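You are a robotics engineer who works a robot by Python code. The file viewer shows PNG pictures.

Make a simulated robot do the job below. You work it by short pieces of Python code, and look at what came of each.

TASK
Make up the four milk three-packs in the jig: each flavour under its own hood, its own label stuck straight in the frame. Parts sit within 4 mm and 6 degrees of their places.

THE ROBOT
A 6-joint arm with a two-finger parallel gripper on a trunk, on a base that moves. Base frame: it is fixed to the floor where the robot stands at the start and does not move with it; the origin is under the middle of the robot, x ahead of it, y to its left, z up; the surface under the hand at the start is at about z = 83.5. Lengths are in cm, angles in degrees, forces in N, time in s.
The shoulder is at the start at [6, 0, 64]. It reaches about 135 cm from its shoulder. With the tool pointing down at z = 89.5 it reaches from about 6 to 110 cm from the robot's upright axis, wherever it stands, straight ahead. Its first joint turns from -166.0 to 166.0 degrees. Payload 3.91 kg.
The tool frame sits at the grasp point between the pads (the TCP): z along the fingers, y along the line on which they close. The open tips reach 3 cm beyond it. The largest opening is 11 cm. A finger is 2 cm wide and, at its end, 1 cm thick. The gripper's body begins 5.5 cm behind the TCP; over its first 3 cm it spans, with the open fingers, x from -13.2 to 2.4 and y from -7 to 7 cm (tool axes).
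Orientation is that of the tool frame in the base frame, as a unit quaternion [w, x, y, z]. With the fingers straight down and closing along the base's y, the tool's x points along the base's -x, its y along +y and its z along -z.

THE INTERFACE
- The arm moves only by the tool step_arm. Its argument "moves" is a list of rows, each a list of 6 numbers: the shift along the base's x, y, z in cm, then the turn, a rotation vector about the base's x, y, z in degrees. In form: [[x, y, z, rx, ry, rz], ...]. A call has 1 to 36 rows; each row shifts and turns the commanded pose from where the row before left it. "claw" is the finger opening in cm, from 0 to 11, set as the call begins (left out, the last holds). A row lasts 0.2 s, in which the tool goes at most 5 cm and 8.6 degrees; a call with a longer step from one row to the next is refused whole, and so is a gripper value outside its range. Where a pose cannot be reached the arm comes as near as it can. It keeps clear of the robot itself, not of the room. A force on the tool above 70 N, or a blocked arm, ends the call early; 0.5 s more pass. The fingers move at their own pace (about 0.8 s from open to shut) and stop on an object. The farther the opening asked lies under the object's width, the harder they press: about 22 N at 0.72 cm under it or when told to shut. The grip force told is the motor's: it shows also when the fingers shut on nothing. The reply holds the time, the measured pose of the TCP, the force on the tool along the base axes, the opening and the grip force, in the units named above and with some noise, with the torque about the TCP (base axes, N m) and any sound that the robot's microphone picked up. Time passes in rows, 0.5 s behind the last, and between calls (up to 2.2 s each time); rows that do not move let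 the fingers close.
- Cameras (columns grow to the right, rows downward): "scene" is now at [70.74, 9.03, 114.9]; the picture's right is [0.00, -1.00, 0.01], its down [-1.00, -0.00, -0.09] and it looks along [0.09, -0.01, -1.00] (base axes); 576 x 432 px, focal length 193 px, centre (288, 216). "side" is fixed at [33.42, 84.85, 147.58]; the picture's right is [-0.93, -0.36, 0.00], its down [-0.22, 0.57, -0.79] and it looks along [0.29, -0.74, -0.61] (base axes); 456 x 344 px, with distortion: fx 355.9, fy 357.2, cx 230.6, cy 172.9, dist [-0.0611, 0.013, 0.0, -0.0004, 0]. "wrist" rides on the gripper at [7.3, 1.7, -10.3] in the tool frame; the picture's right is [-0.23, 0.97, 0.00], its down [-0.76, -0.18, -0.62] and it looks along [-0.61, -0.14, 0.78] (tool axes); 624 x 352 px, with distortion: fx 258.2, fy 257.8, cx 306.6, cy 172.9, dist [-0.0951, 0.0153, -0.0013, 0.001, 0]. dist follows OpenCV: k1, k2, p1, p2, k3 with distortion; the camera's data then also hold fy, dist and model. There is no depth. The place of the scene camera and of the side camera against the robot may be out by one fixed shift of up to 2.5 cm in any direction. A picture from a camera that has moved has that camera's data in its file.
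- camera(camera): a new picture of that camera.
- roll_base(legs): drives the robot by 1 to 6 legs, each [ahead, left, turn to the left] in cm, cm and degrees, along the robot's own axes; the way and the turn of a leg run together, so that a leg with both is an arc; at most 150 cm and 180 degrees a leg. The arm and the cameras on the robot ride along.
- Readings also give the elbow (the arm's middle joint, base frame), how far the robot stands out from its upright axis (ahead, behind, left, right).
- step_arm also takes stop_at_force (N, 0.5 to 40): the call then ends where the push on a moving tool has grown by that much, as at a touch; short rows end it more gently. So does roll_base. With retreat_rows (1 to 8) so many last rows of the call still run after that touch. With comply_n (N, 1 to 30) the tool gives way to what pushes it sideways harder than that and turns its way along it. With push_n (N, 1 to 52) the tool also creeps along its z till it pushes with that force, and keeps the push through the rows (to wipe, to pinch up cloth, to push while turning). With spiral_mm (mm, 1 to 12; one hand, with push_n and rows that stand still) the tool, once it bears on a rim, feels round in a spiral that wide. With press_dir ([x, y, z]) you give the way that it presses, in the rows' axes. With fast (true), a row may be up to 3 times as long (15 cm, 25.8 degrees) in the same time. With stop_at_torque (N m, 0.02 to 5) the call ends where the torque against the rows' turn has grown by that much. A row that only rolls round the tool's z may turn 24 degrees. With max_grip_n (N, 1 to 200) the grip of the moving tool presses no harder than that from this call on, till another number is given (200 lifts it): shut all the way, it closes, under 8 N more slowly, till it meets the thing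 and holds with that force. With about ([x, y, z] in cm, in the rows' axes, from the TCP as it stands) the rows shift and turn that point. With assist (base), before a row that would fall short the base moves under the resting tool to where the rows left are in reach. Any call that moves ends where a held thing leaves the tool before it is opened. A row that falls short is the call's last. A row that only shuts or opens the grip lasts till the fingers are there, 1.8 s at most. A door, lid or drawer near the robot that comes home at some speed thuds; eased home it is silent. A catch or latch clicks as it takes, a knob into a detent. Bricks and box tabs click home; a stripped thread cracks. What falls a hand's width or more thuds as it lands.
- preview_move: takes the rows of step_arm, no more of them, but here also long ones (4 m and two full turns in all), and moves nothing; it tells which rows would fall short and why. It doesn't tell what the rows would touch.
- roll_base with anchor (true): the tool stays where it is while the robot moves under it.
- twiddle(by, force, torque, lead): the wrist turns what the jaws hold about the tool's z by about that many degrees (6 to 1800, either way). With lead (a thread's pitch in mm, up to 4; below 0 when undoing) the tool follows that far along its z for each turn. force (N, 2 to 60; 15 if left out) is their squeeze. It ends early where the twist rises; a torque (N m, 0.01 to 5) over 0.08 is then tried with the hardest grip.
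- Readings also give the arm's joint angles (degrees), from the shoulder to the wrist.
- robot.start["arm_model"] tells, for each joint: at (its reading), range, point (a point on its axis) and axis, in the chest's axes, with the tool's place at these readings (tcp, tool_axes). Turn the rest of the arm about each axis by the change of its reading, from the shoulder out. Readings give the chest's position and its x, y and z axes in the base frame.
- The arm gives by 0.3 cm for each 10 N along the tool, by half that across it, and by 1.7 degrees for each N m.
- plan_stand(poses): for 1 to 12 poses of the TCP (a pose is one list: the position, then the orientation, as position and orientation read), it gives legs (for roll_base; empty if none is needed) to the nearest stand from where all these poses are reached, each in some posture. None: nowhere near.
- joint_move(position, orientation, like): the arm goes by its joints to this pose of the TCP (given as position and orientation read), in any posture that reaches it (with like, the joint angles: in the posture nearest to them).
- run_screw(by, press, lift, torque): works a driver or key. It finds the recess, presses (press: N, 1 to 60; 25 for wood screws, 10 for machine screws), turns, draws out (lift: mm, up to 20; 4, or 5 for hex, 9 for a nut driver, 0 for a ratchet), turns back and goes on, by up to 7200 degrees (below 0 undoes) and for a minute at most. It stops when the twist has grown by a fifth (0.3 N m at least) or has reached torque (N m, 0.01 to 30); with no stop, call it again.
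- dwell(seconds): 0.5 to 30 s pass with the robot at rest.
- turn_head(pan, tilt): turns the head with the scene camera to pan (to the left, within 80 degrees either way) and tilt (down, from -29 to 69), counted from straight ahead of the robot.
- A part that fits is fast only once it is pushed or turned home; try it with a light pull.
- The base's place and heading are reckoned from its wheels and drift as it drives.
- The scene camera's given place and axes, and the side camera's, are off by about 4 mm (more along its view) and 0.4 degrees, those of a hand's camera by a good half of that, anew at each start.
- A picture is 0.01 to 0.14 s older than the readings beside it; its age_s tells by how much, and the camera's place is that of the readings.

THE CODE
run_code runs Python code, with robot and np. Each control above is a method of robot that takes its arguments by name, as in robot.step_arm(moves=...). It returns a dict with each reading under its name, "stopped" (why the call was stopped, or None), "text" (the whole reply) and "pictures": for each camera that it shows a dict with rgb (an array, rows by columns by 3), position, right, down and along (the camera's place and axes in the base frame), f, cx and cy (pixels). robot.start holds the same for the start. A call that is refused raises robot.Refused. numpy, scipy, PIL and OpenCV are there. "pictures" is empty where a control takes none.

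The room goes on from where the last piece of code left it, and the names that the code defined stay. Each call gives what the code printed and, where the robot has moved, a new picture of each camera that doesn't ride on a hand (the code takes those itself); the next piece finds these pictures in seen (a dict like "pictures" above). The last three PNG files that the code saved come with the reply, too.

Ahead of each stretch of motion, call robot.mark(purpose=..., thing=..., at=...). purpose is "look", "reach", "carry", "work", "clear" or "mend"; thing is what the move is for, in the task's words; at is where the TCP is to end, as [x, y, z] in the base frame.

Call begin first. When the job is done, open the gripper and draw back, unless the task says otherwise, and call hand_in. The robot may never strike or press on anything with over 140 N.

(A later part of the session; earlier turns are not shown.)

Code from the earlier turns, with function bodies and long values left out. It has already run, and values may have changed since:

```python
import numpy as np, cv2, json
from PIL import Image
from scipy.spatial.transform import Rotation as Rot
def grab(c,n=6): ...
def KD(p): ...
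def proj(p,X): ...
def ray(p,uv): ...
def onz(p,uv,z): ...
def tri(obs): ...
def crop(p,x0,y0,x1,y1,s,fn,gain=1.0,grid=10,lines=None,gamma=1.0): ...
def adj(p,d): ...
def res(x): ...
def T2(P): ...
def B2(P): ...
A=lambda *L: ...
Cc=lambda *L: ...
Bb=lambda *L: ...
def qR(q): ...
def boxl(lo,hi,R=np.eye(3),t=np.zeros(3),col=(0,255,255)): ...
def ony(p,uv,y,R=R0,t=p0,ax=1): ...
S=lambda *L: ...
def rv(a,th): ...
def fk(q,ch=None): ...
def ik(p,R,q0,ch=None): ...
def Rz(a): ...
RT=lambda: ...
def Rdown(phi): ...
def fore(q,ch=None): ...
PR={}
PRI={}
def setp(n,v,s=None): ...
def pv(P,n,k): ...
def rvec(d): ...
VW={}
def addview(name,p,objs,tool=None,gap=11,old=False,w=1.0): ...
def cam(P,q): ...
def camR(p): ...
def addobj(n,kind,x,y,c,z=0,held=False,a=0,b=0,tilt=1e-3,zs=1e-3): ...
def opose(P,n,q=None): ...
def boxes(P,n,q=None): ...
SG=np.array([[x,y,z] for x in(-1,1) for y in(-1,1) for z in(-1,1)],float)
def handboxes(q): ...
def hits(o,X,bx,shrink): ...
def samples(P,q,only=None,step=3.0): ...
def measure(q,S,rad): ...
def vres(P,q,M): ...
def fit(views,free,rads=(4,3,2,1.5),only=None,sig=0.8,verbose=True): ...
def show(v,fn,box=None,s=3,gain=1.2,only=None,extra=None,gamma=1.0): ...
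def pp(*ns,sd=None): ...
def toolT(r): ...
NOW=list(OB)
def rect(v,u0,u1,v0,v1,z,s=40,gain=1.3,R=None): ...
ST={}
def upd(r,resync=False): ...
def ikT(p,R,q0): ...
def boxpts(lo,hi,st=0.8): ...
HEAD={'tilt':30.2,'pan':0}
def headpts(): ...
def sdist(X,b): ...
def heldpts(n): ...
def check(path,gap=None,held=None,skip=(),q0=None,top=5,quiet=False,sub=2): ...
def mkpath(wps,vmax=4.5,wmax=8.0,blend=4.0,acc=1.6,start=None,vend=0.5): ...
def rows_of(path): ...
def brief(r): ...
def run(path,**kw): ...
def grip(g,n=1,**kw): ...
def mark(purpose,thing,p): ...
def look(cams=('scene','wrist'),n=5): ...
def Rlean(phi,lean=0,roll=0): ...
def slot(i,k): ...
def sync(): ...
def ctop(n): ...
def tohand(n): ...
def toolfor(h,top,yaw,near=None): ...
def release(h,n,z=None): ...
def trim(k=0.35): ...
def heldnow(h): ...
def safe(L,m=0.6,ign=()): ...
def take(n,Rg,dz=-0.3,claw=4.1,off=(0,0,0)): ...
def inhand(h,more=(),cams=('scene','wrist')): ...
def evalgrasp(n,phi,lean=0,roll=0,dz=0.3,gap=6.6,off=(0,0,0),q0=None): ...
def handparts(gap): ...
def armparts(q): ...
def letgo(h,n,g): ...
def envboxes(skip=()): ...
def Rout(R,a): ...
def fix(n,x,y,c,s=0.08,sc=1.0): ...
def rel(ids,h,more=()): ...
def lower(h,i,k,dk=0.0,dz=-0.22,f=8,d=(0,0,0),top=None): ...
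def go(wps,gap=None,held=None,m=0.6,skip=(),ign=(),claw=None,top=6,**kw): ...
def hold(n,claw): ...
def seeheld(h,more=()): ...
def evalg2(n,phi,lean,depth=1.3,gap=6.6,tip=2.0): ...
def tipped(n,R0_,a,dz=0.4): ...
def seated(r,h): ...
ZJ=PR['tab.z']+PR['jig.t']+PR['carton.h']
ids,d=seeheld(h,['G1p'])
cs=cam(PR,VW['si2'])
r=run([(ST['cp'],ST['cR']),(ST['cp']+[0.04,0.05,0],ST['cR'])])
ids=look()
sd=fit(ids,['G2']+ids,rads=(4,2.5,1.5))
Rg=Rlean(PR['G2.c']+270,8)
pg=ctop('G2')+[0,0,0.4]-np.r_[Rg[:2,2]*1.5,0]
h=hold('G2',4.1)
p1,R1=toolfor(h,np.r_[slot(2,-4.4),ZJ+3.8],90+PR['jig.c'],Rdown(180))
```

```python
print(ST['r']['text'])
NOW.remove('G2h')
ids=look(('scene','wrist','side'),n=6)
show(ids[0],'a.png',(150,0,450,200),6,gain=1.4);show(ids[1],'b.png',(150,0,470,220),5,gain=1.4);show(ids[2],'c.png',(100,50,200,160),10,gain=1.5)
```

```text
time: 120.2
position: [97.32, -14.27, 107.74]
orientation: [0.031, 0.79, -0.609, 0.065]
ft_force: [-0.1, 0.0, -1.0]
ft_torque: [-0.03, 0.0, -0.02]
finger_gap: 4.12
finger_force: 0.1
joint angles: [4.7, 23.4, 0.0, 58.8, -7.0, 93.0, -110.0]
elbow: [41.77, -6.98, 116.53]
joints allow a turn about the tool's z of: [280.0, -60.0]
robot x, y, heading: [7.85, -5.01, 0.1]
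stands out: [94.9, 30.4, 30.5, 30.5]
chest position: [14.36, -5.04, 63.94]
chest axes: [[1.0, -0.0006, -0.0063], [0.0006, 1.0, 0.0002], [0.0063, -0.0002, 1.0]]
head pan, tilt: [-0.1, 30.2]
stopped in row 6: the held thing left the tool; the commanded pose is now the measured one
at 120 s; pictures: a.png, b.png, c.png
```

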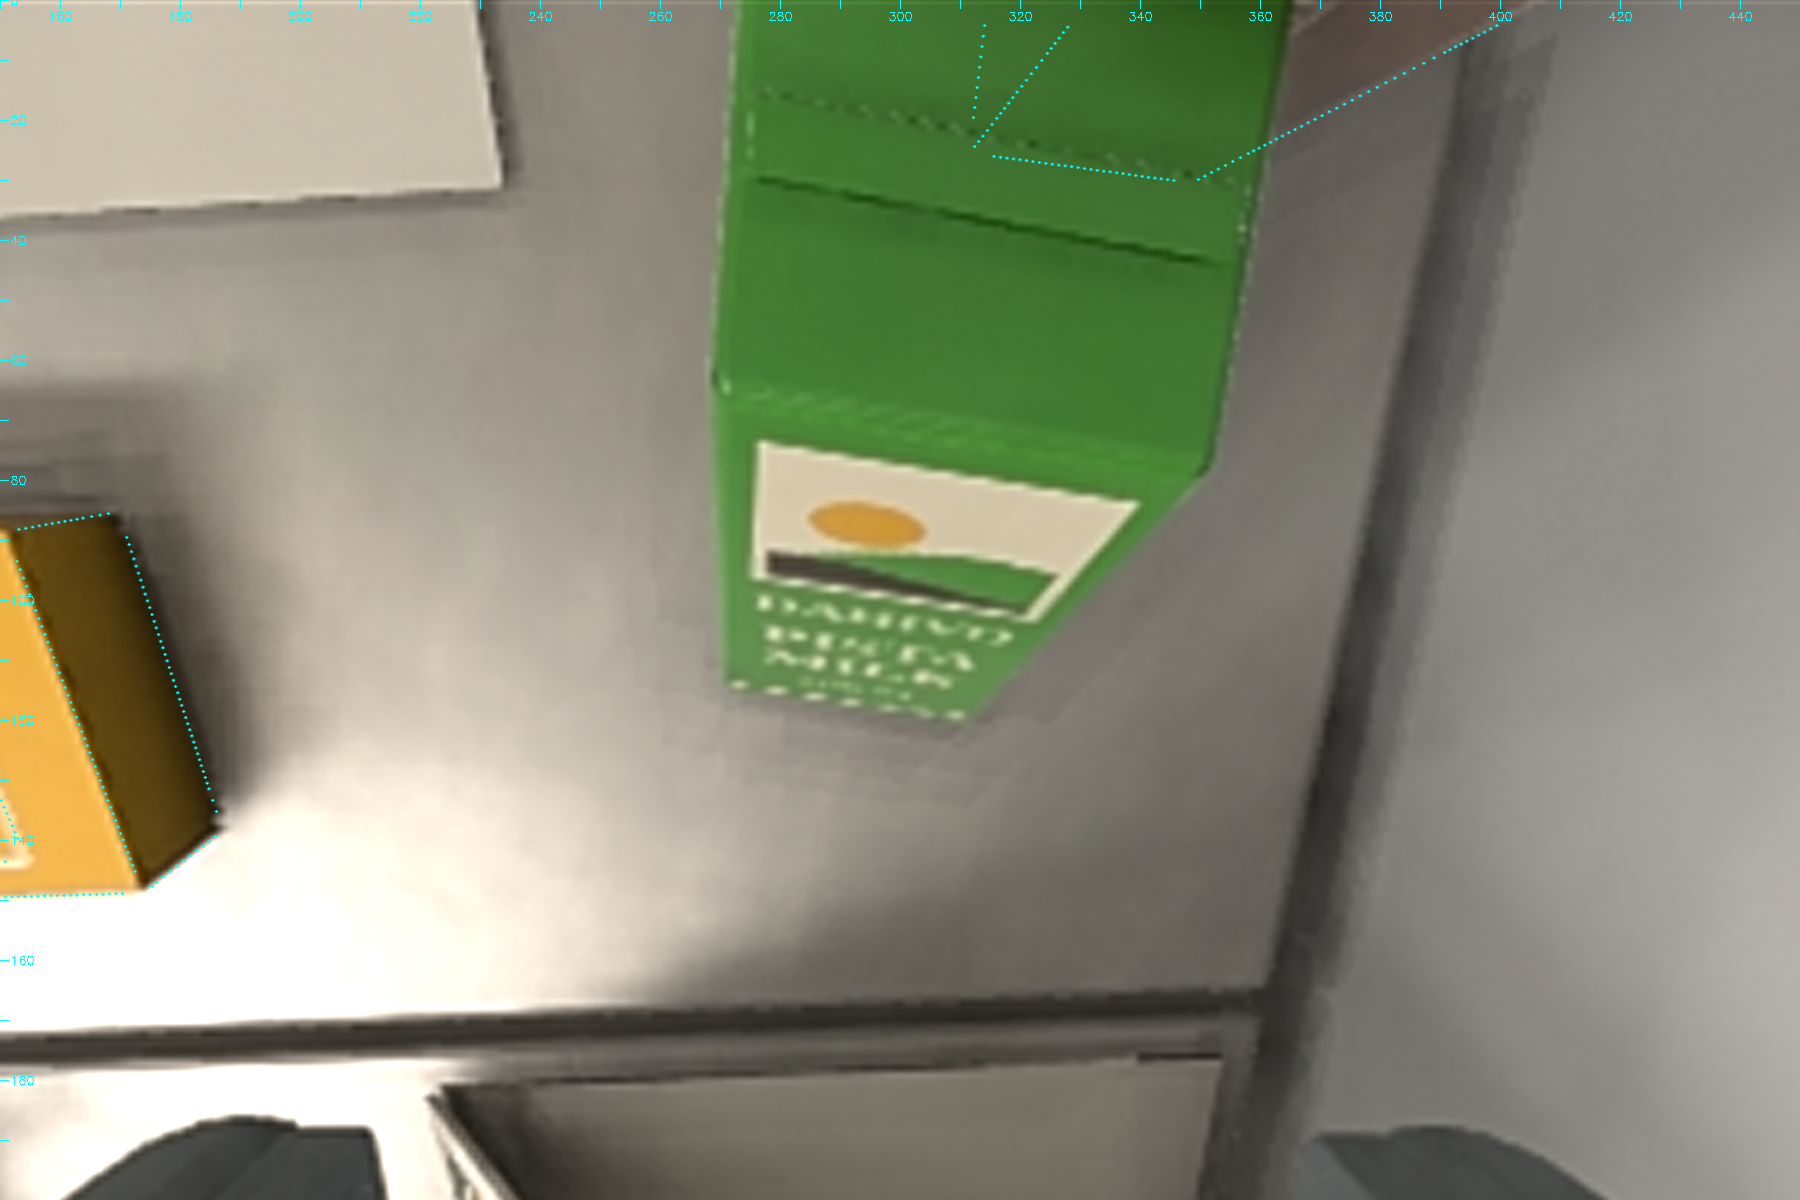

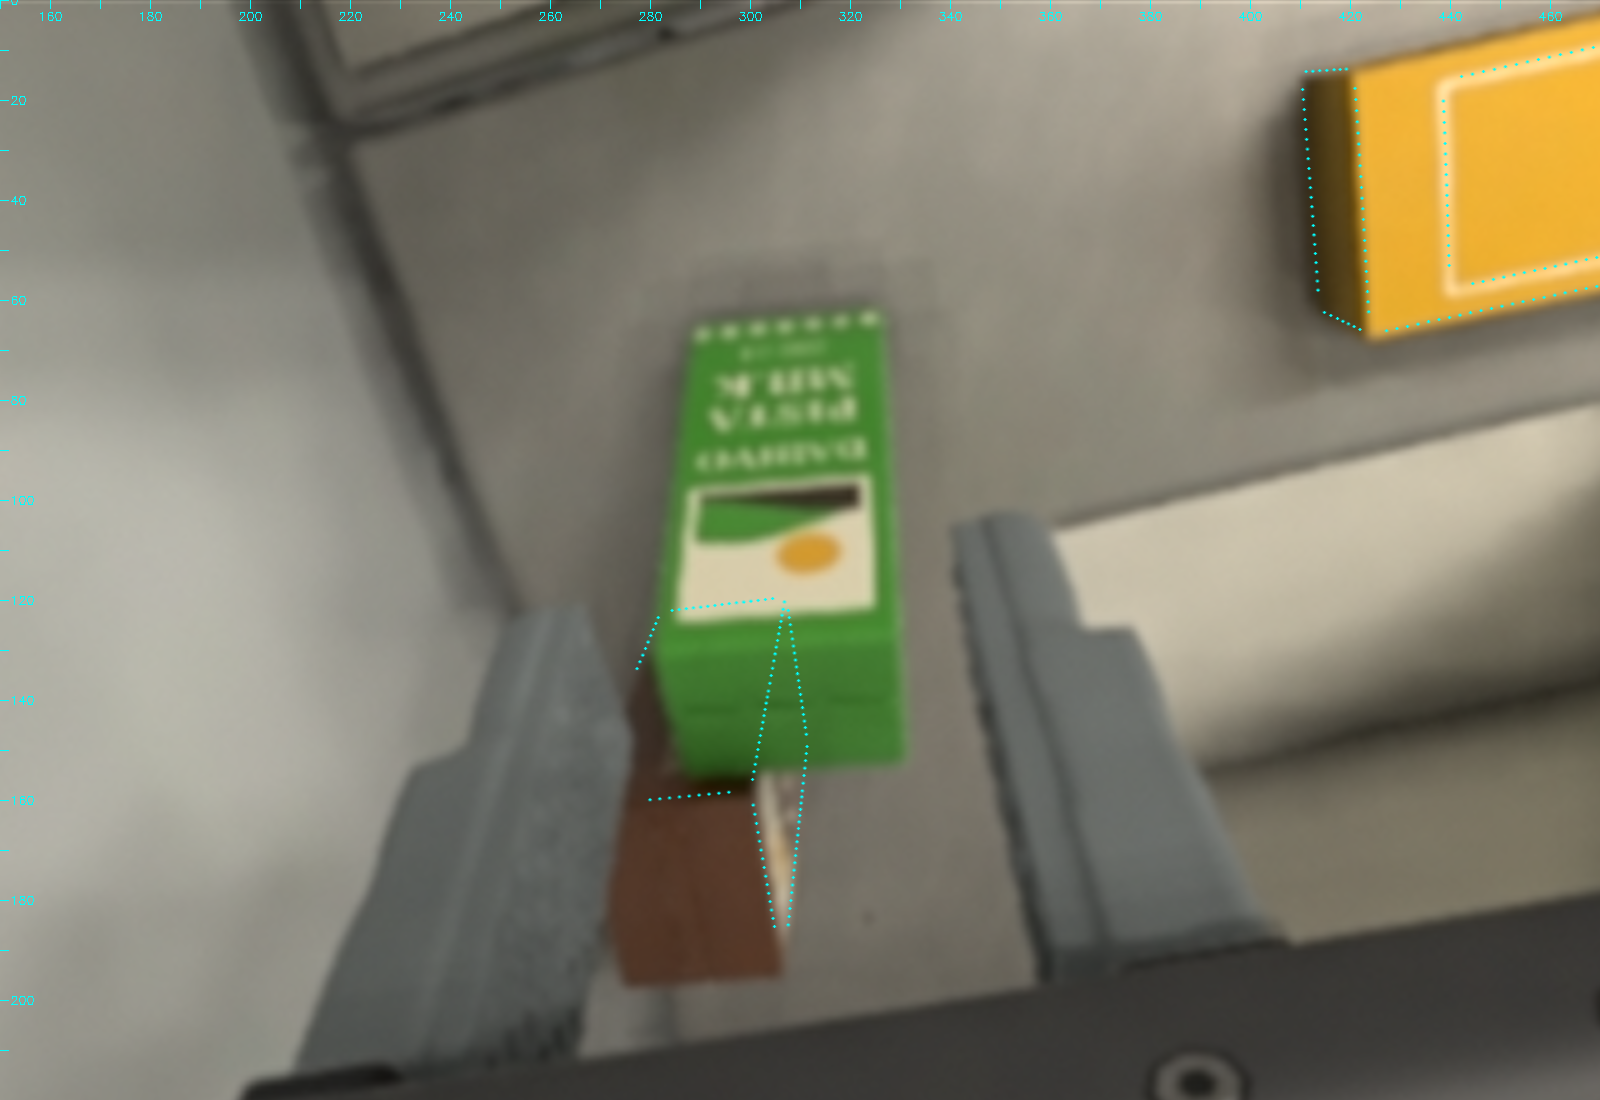

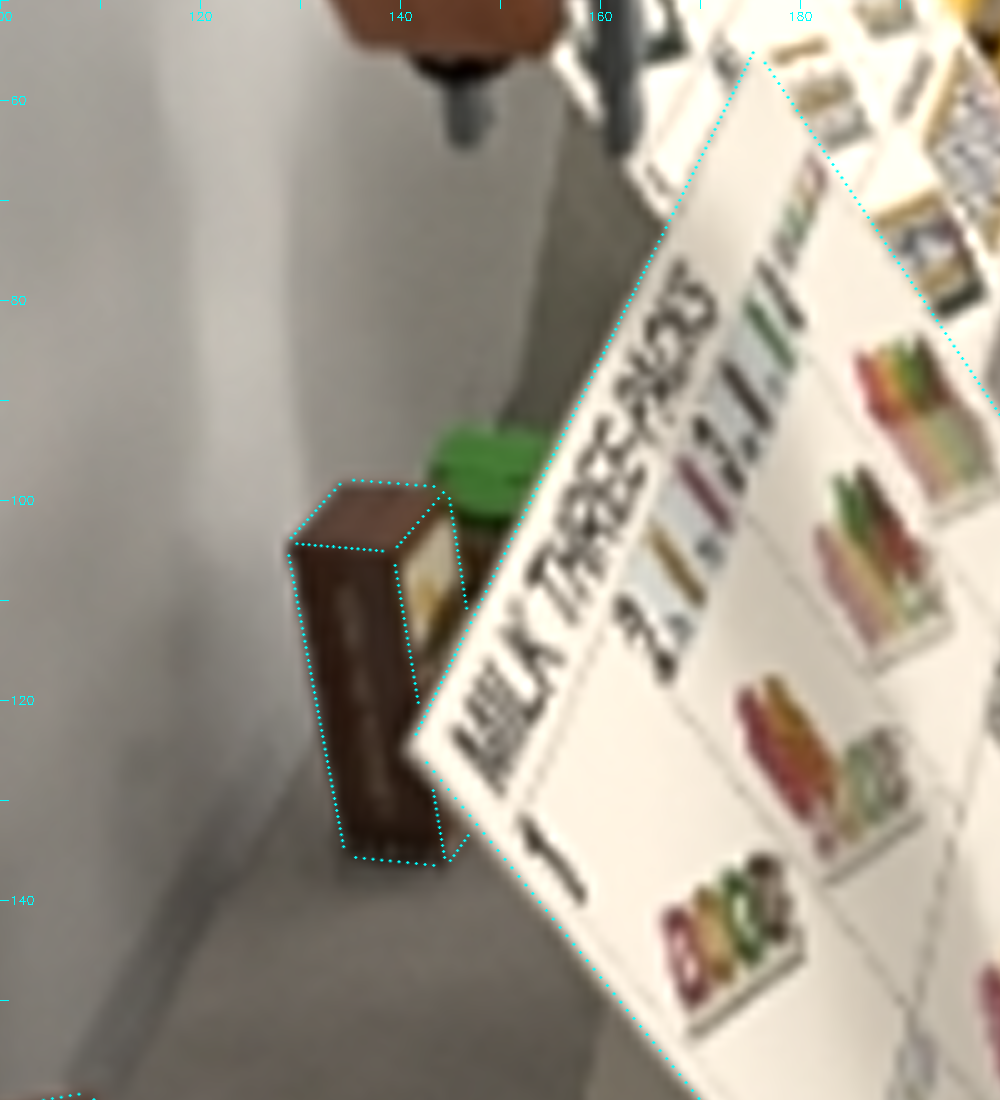

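```python
c1=cam(PR,VW[ids[0]]);c2=cam(PR,VW[ids[1]])
Pt=[tri([(c1,a),(c2,b)]) for a,b in[((269,63),(330,127.5)),((352,78),(281,130)),((270.5,115),(327,62)),((312,121),(288,65))]]
for x_ in Pt: print(x_)
A_,B_,C_,D_=[x_[0] for x_ in Pt]
ex=(B_-A_+D_-C_); ex/=np.linalg.norm(ex); ez=(A_+B_-C_-D_); ez-=ex*(ez@ex); ez/=np.linalg.norm(ez); ey=np.cross(ez,ex)
top=(A_+B_)/2+ey*1.87; print(top,ex,ez)
Rm_=np.c_[ex,ey,ez]; cz=np.degrees(np.arctan2(ex[1],ex[0])); ab=Rot.from_matrix(Rm_@Rz(-cz)).as_rotvec(degrees=True); print(cz,ab)
addobj('G2t','carton',top[0],top[1],cz,z=top[2]-PR['tab.z']-PR['carton.h'],a=ab[0],b=ab[1],tilt=5,zs=1); NOW.append('G2t')
addobj('B2t','carton',PR['B2.x'],PR['B2.y']+0.1,PR['B2.c'],tilt=3,zs=0.2); NOW.remove('B2'); NOW.append('B2t')
for v in ids: VW[v]['objs']=list(NOW)
sd=fit(ids,['G2t','B2t']+ids,rads=(5,3,2,1.5)); pp('G2t','B2t',*ids[:2],sd=sd); pp('B2')
R_,t_,h_,_=boxes(PR,'G2t')[0]; print((SG*h_)@R_.T+t_); print('gap to B2',sdist(boxpts(-h_,h_,0.2)@R_.T+t_,boxes(PR,'B2t')[0][:3]).min())
show(ids[0],'a.png',(220,0,420,140),6,gain=1.4);show(ids[1],'b.png',(220,30,400,220),5,gain=1.4);show(ids[2],'c.png',(110,70,190,150),10,gain=1.5)
```

```text
(array([ 88.15, -38.9 ,  96.03]), [array([-0.2, -0.1]), array([-0.1, -0. ])])
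(array([ 92.74, -39.69,  95.89]), [array([-0.1,  0. ]), array([-0.1,  0. ])])
(array([ 87.4 , -43.24,  85.63]), [array([-0.5, -0.1]), array([-0.4,  0. ])])
(array([ 92.07, -44.07,  85.42]), [array([0., 0.]), array([ 0., -0.])])
[ 90.71 -37.59  95.23] [ 0.98 -0.17 -0.04] [0.1  0.38 0.92]
-9.942792246267981 [-22.24   6.08   0.44]
fit {'sc27': (253, 0.15), 'wr27': (430, 0.16), 'si27': (833, 0.19)}
G2t x=90.74(0.02) y=-37.65(0.03) c=-9.22(0.49) z=-0.15(0.05) a=-21.59(0.26) b=3.50(0.20)
B2t x=93.91(0.04) y=-33.97(0.06) c=82.16(1.30) z=-0.02(0.09) a=-0.72(1.27) b=-0.76(0.81)
sc27 x=0.01(0.02) y=0.00(0.02) z=-0.01(0.03) a=-0.01(0.05) b=-0.01(0.05) c=-0.02(0.05)
wr27 x=-0.02(0.03) y=-0.04(0.03) z=-0.03(0.03) a=-0.06(0.05) b=-0.02(0.04) c=0.07(0.04)
B2 x=94.01 y=-33.98 c=83.03
[[ 87.41 -43.34  84.85]
 [ 88.11 -38.98  95.86]
 [ 87.96 -39.92  83.46]
 [ 88.67 -35.56  94.46]
 [ 92.09 -44.1   84.85]
 [ 92.8  -39.74  95.86]
 [ 92.65 -40.68  83.46]
 [ 93.36 -36.32  94.46]]
gap to B2 -0.018437190837543138
at 120 s; pictures: a.png, b.png, c.png
```

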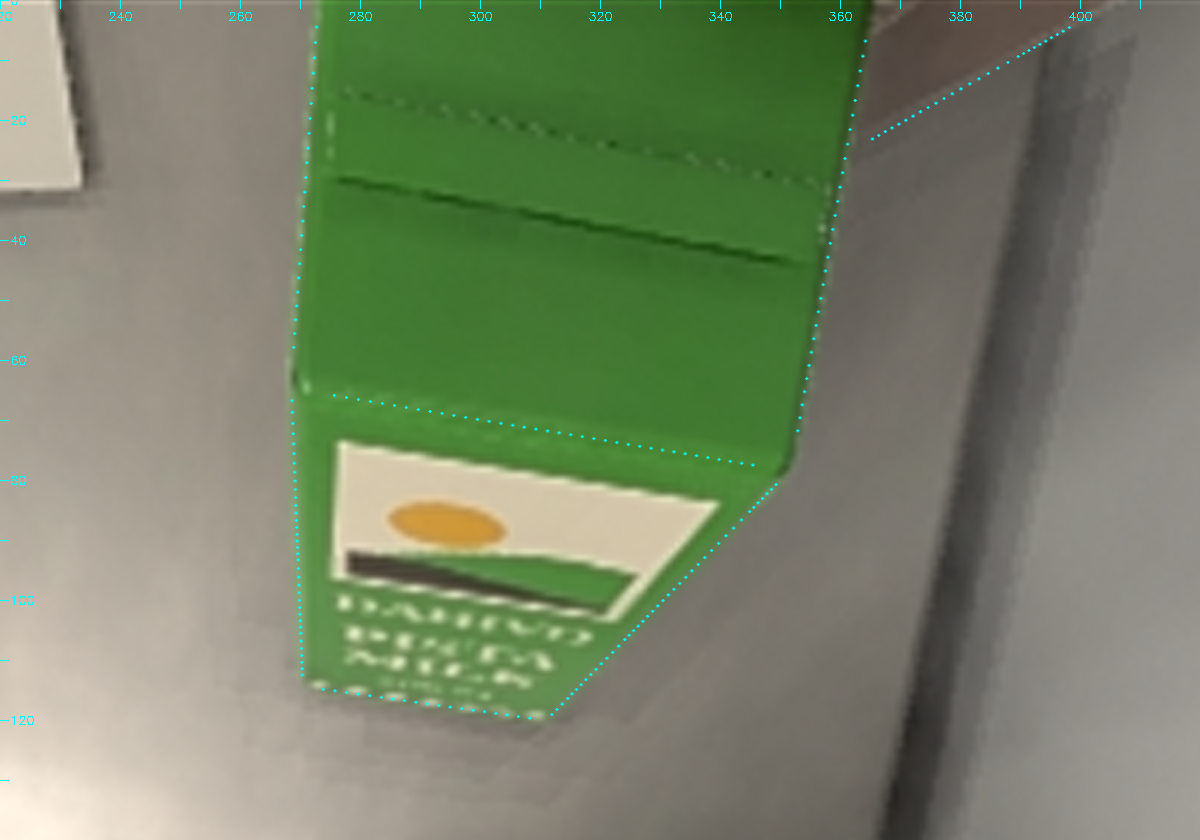

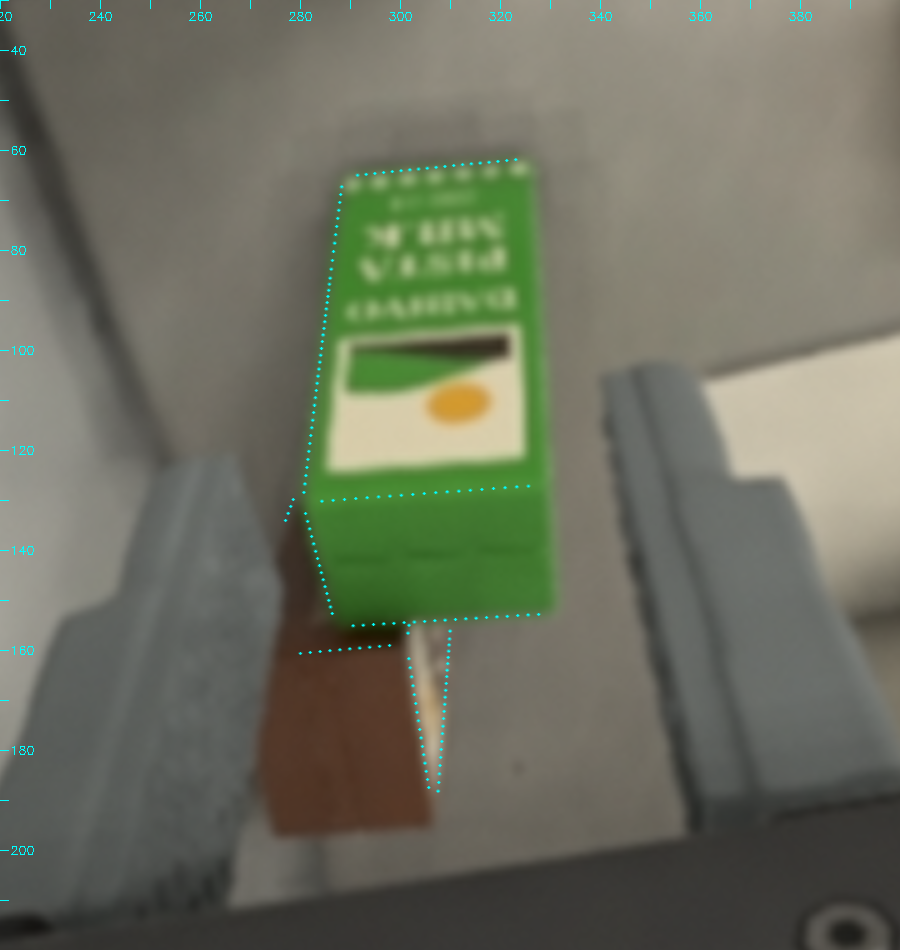

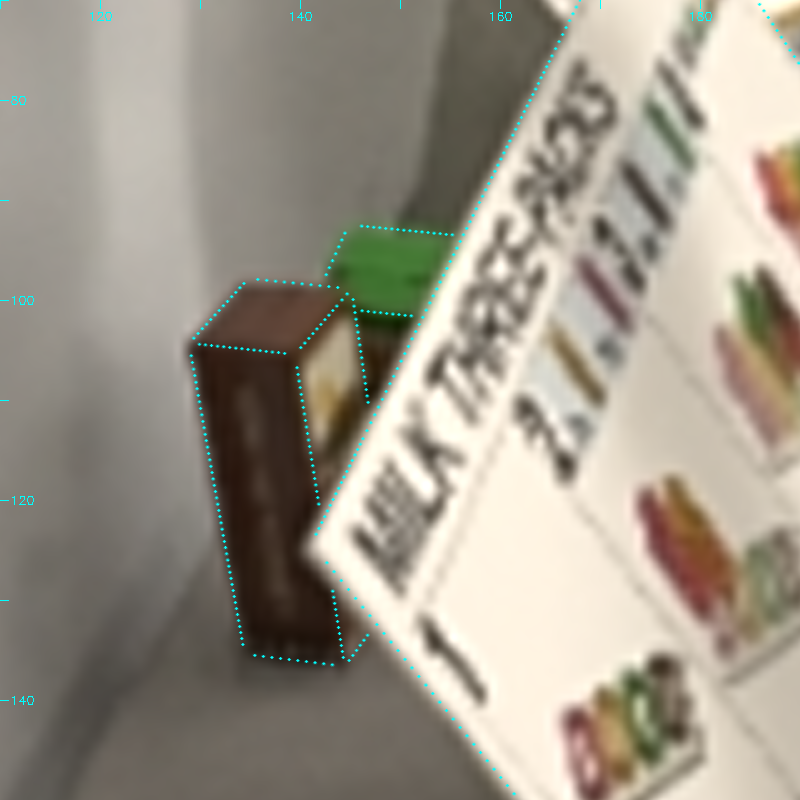

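```python
Rc,tc=opose(PR,'G2t'); Tt=ctop('G2t')
phi=np.degrees(np.arctan2(Rc[1,0],Rc[0,0]))+270
for lean in(-5,0,5):
    Rg=Rlean(phi,lean); pg=Tt-Rc[:,2]*1.7-Rg[:,2]*1.7
    print(lean,pg); check([(pg+[0,0,z],Rg) for z in(0,3,6)],6.9,q0=ikT(pg,Rg,ST['q'])[0],top=6)
Rg=Rlean(phi,0); pg=Tt-Rc[:,2]*1.7-Rg[:,2]*1.7
mark('mend','pista carton',pg)
go([(pg+[0,0,6],Rg,2),(pg,Rg)],6.9,m=0.5,claw=6.9,vmax=2.5,acc=1.0)
ids=look(('scene','wrist','side'))
sd=fit(ids[:2],['G2t']+ids[:2],rads=(3,2,1.5)); pp('G2t',*ids[:2]); print(ST['R'].T@(ctop('G2t')-ST['p']))
show(ids[0],'a.png',s=2,gain=1.4);show(ids[1],'b.png',s=2,gain=1.4);show(ids[2],'c.png',(100,0,260,150),6,gain=1.4)
```

```text
-5 [ 90.61 -38.42  95.28]
rows 2 ikerr 0.00 qend [   5.   26.   63.    5.   93. -102.] limit margin [159.  92.  61. 159.  22.  69.] max dq [0. 0. 4. 0. 3. 0.]
    fingers-G2t 1.1@1; fingers-B2t 1.3@0; forearm-sign 1.3@0; cam-sign2 3.2@0; head-B2t 3.8@0; body-sign 4.5@2
0 [ 90.63 -38.28  95.28]
rows 2 ikerr 0.00 qend [   3.   25.   63.    0.   92. -101.] limit margin [161.  93.  61. 164.  23.  71.] max dq [0. 0. 4. 0. 3. 0.]
    fingers-G2t 1.1@1; fingers-B2t 1.4@0; forearm-sign 1.4@0; head-B2t 3.3@0; body-sign 4.5@2; body-wall 4.6@0
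5 [ 90.66 -38.13  95.28]
rows 2 ikerr 0.00 qend [   2.   25.   64.   -5.   90. -100.] limit margin [162.  93.  62. 159.  25.  72.] max dq [0. 0. 4. 0. 3. 0.]
    fingers-G2t 1.1@0.5; fingers-B2t 1.2@0; forearm-sign 1.4@0; head-B2t 2.7@0; wrist-wall 4.3@2; body-wall 4.4@0
rows 8 ikerr 0.00 qend [   3.   25.   70.    0.   85. -101.] limit margin [159.  93.  56. 157.  22.  62.] max dq [0. 0. 3. 2. 2. 3.]
    fingers-G2t 1.1@5.5; fingers-B2t 1.4@8; forearm-sign 1.4@8; head-B2t 3.3@8; body-sign 3.5@2; fingers-sign 4.3@2
t=122.2 p=[ 90.39 -38.19  95.37] dp=[-0.25  0.09  0.09] dR=[0.   0.   0.15] F=[ 0.35  0.1  -0.1 ] Tq=[-0.01  0.02  0.02] gap=6.94 gf=0.1 stopped=None
    ["joints allow a turn about the tool's z of: [270.0, -70.0]"]
fit {'sc28': (146, 0.2), 'wr28': (133, 0.25)}
G2t x=90.78 y=-37.69 c=-9.50 z=-0.21 a=-21.31 b=3.77
sc28 x=0.01 y=-0.03 z=-0.02 a=-0.01 b=-0.00 c=-0.01
wr28 x=-0.03 y=-0.03 z=0.04 a=-0.01 b=-0.01 c=-0.00
[-0.55 -0.31  0.27]
at 122 s; pictures: scene, side, a.png, b.png, c.png
```

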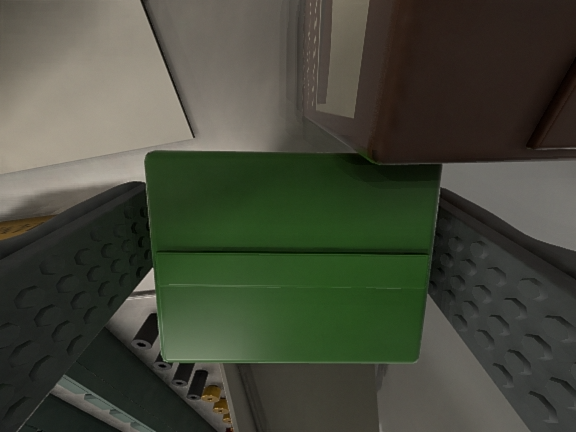

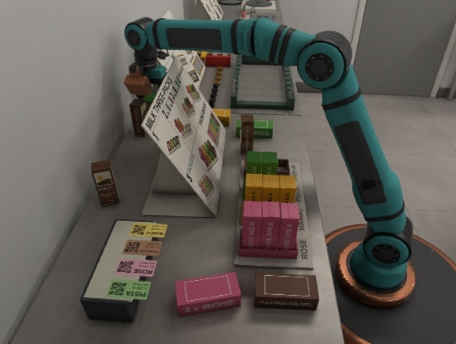

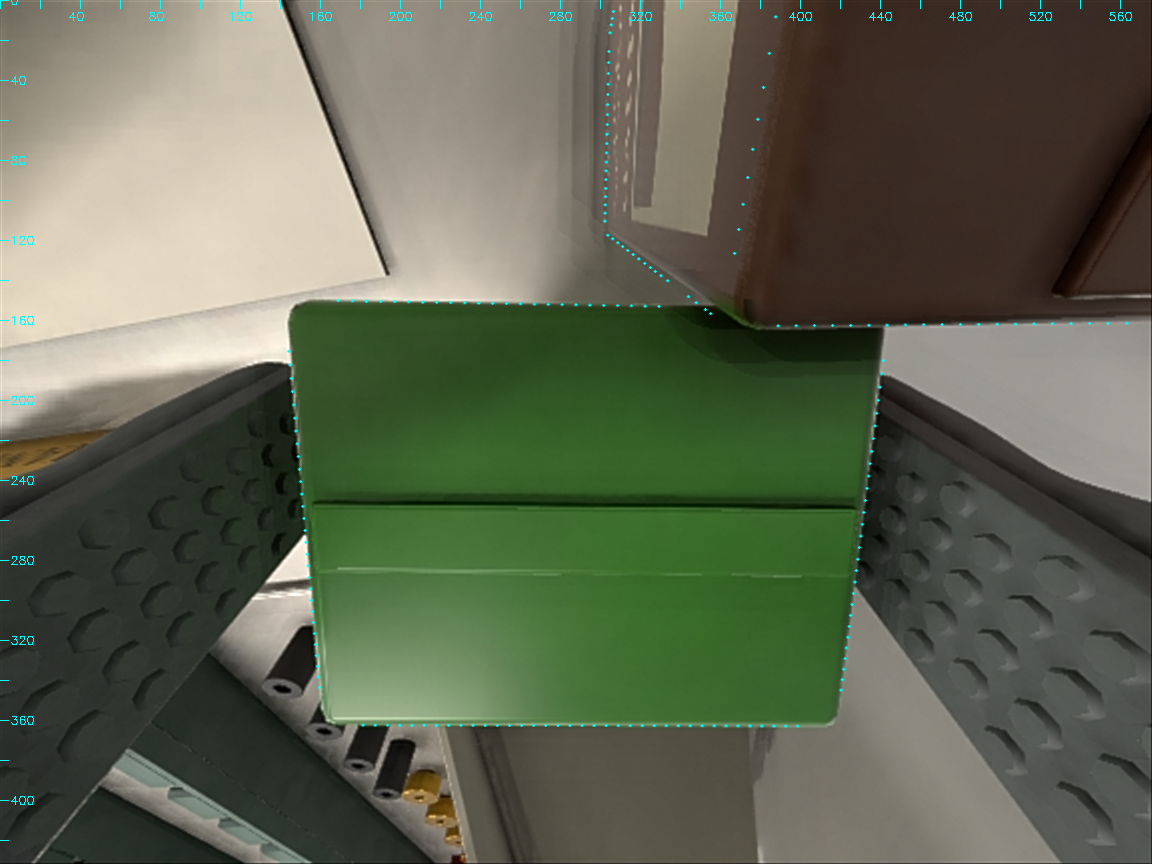

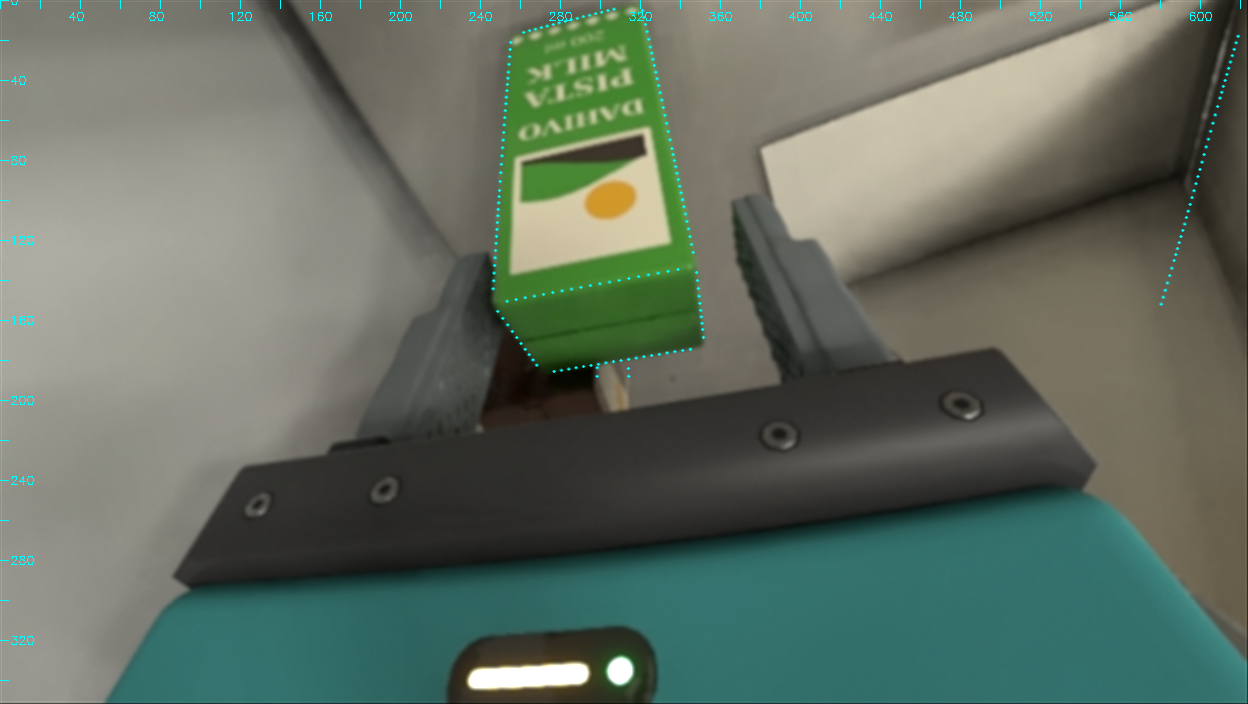

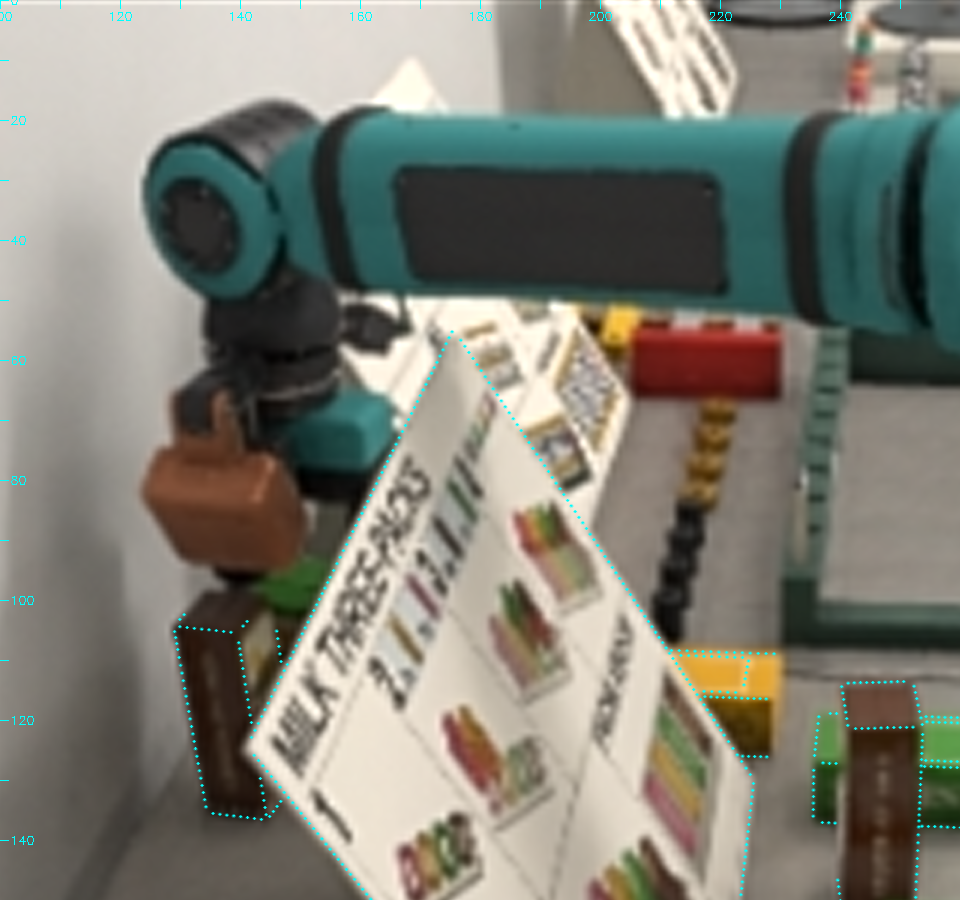

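```python
def headpts():
    X=np.vstack([boxpts((-4.3,-3.6,2.6),(0.9,3.6,8.9),1.0),boxpts((-1,-1.6,-1),(1,1.6,2.6),1.0),boxpts((-3.2,-1.5,8.9),(-0.2,1.5,10.1),0.75)])
    return X@(rv(np.array([1.,0,0]),np.radians(-HEAD['pan']))@rv(np.array([0,1.,0]),np.radians(HEAD['tilt']+5.3))).T+[-8.4,0,-13]
def hold(n,claw,rows=2):
    r=grip(claw,rows); h=tohand(n); PRI[h+'.c']=(PR[h+'.c'],0.3); PRI[h+'.y']=(0,0.05); PRI[h+'.a']=(0,0.3); return h
h=hold('G2t',3.6); pp(h)
Ru=toolfor(h,[0,0,0],-5)[1]
mark('mend','pista carton',[86,-42.5,112.5])
go([(ST['cp']+[-0.2,-0.8,4],ST['cR'],2),(np.array([88.5,-40.5,107]),Rlean(262,-10))],4.8,held=h,m=0.3,ign=[('held','B2t')],vmax=2.5,acc=0.8)
ids=look(('scene','wrist','side')); sd=fit(ids[:2],[h,'B2t']+ids[:2],rads=(5,3,2,1.5)); pp(h,'B2t'); heldnow(h)
show(ids[0],'a.png',s=2,gain=1.4);show(ids[1],'b.png',s=2,gain=1.4)
```

```text
t=122.9 p=[ 90.38 -38.2   95.36] dp=[-0.17  0.04  0.05] dR=[0.  0.  0.1] F=[0.3  0.64 0.7 ] Tq=[ 0.03 -0.04 -0.02] gap=4.79 gf=22.3 stopped=None
    ['mean force: [0.34, 0.23, 0.57]', "joints allow a turn about the tool's z of: [270.0, -70.0]"]
in hand [-0.57  0.31 -0.26] 89.5 [ -0.37 -21.64   0.04]
G2th x=-0.57 y=0.00 c=90.00 z=-0.26 a=0.00 b=-21.64
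rows 8 ikerr 0.00 qend [   8.   26.   56.   10.  100. -105.] limit margin [156.  92.  54. 154.  15.  67.] max dq [1. 0. 3. 3. 3. 1.]
    held-B2t 0.0@0; fingers-B2t 1.3@0; forearm-sign 1.5@0; head-B2t 3.0@0; body-sign 3.3@5.5; body-wall 4.7@0
t=125.0 p=[ 88.46 -40.51 106.97] dp=[-0.04 -0.01 -0.03] dR=[-0.06  0.05 -0.22] F=[ 0.15  0.16 -2.6 ] Tq=[0.01 0.01 0.02] gap=4.79 gf=21.5 stopped=None
    ["joints allow a turn about the tool's z of: [270.0, -60.0]"]
fit {'sc29': (284, 0.18), 'wr29': (369, 0.34)}
G2th x=-0.60 y=-0.02 c=90.46 z=-0.10 a=0.15 b=-22.16
B2t x=93.84 y=-34.08 c=81.70 z=0.28 a=-1.87 b=-4.16
held top [ 88.53 -39.9  106.98] bottom [ 88.19 -42.39  95.39] yaw -7.8
at 125 s; pictures: scene, side, a.png, b.png
```

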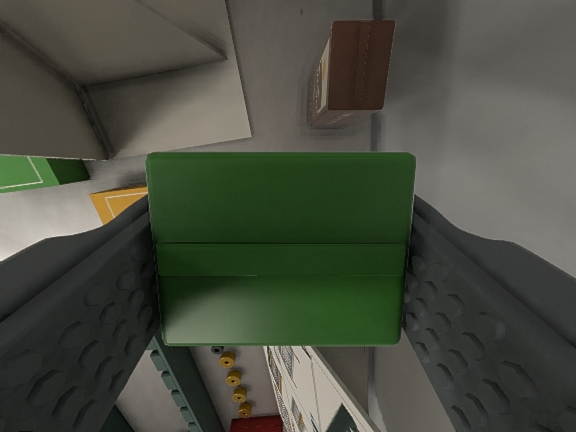

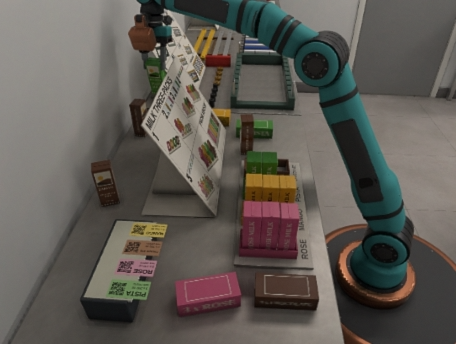

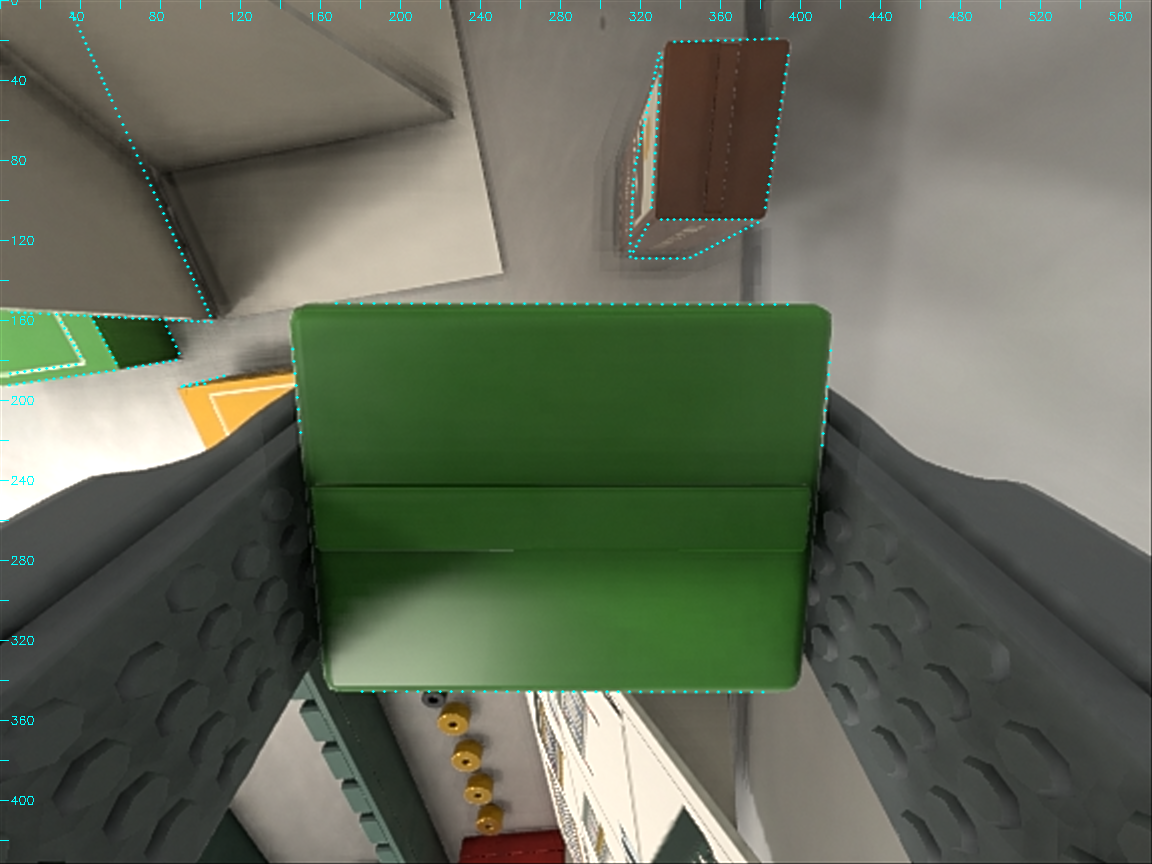

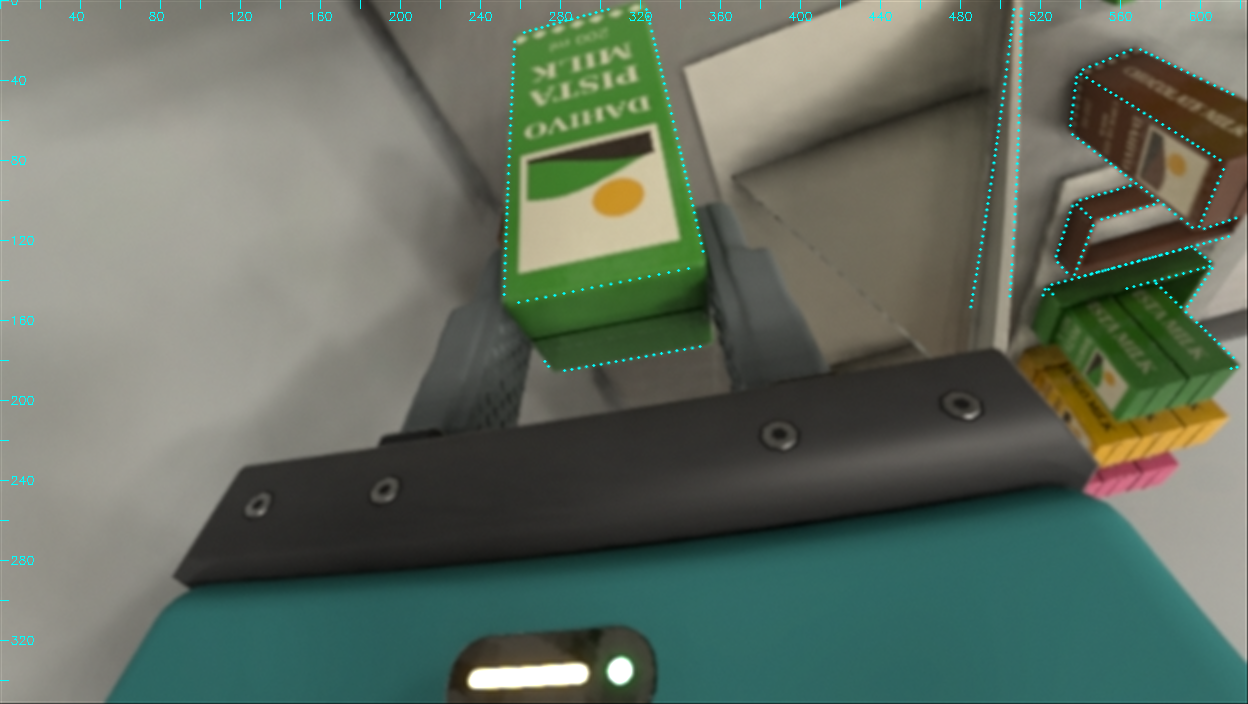

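```python
addobj('B2t','carton',94.0,-33.95,83); sd=fit(['sc29','sc28'],['B2t'],rads=(3,2,1.5)); pp('B2t'); fix('B2t',*pv(PR,'B2t','xyc'))
p1,R1=toolfor(h,np.r_[slot(2,-4.4),ZJ+3.8],90+PR['jig.c'],Rdown(180))
mark('carry','pista carton',p1-[0,0,3.8])
go([(np.array([84,-42.5,111.5]),Rout(Rlean(262,-16),4),4),(np.array([70,-42,112]),Rlean(250,-22),5),(np.r_[p1[:2]+[-1.2,-1],109],R1,3),(p1,R1)],4.8,held=h,m=0.4,vmax=4,acc=1.2)
ids,d=seeheld(h,['G3p','G1p'])
```

```text
fit {'sc29': (263, 0.28), 'sc28': (155, 0.18)}
B2t x=94.01 y=-33.98 c=82.95
rows 22 ikerr 0.00 qend [-27. -32. 125.  -4.  65.  11.] limit margin [137.  52.  22. 142.  14.  64.] max dq [ 8.  4.  6.  5.  4. 15.]
    held-G3p 0.6@22; held-jig21 1.2@22; held-jig22 1.3@22; held-jig23 1.3@22; fingers-G3p 1.6@22; held-sign 2.8@6.5
t=130.7 p=[46.63 -4.19 99.83] dp=[-0.14  0.09  0.02] dR=[-0.22  0.37  0.21] F=[ 0.01  1.04 -2.1 ] Tq=[-0.03 -0.03  0.03] gap=4.79 gf=21.7 stopped=None
    ["joints allow a turn about the tool's z of: [160.0, -180.0]"]
fit {'sc30': (394, 0.23), 'wr30': (252, 0.26)}
G2th x=-0.66 y=-0.04 c=90.01 z=-0.14 a=0.07 b=-21.75
G3p x=51.66 y=-4.34 c=-90.03 z=0.83
G1p x=55.53 y=-4.28 c=90.42 z=0.83
jig seen off by [ 0.02 -0.02 -0.02]
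held top [47.3  -4.15 99.95] bottom [47.31 -4.18 88.09] yaw -90.2
at 131 s; pictures: scene, side, a.png
```

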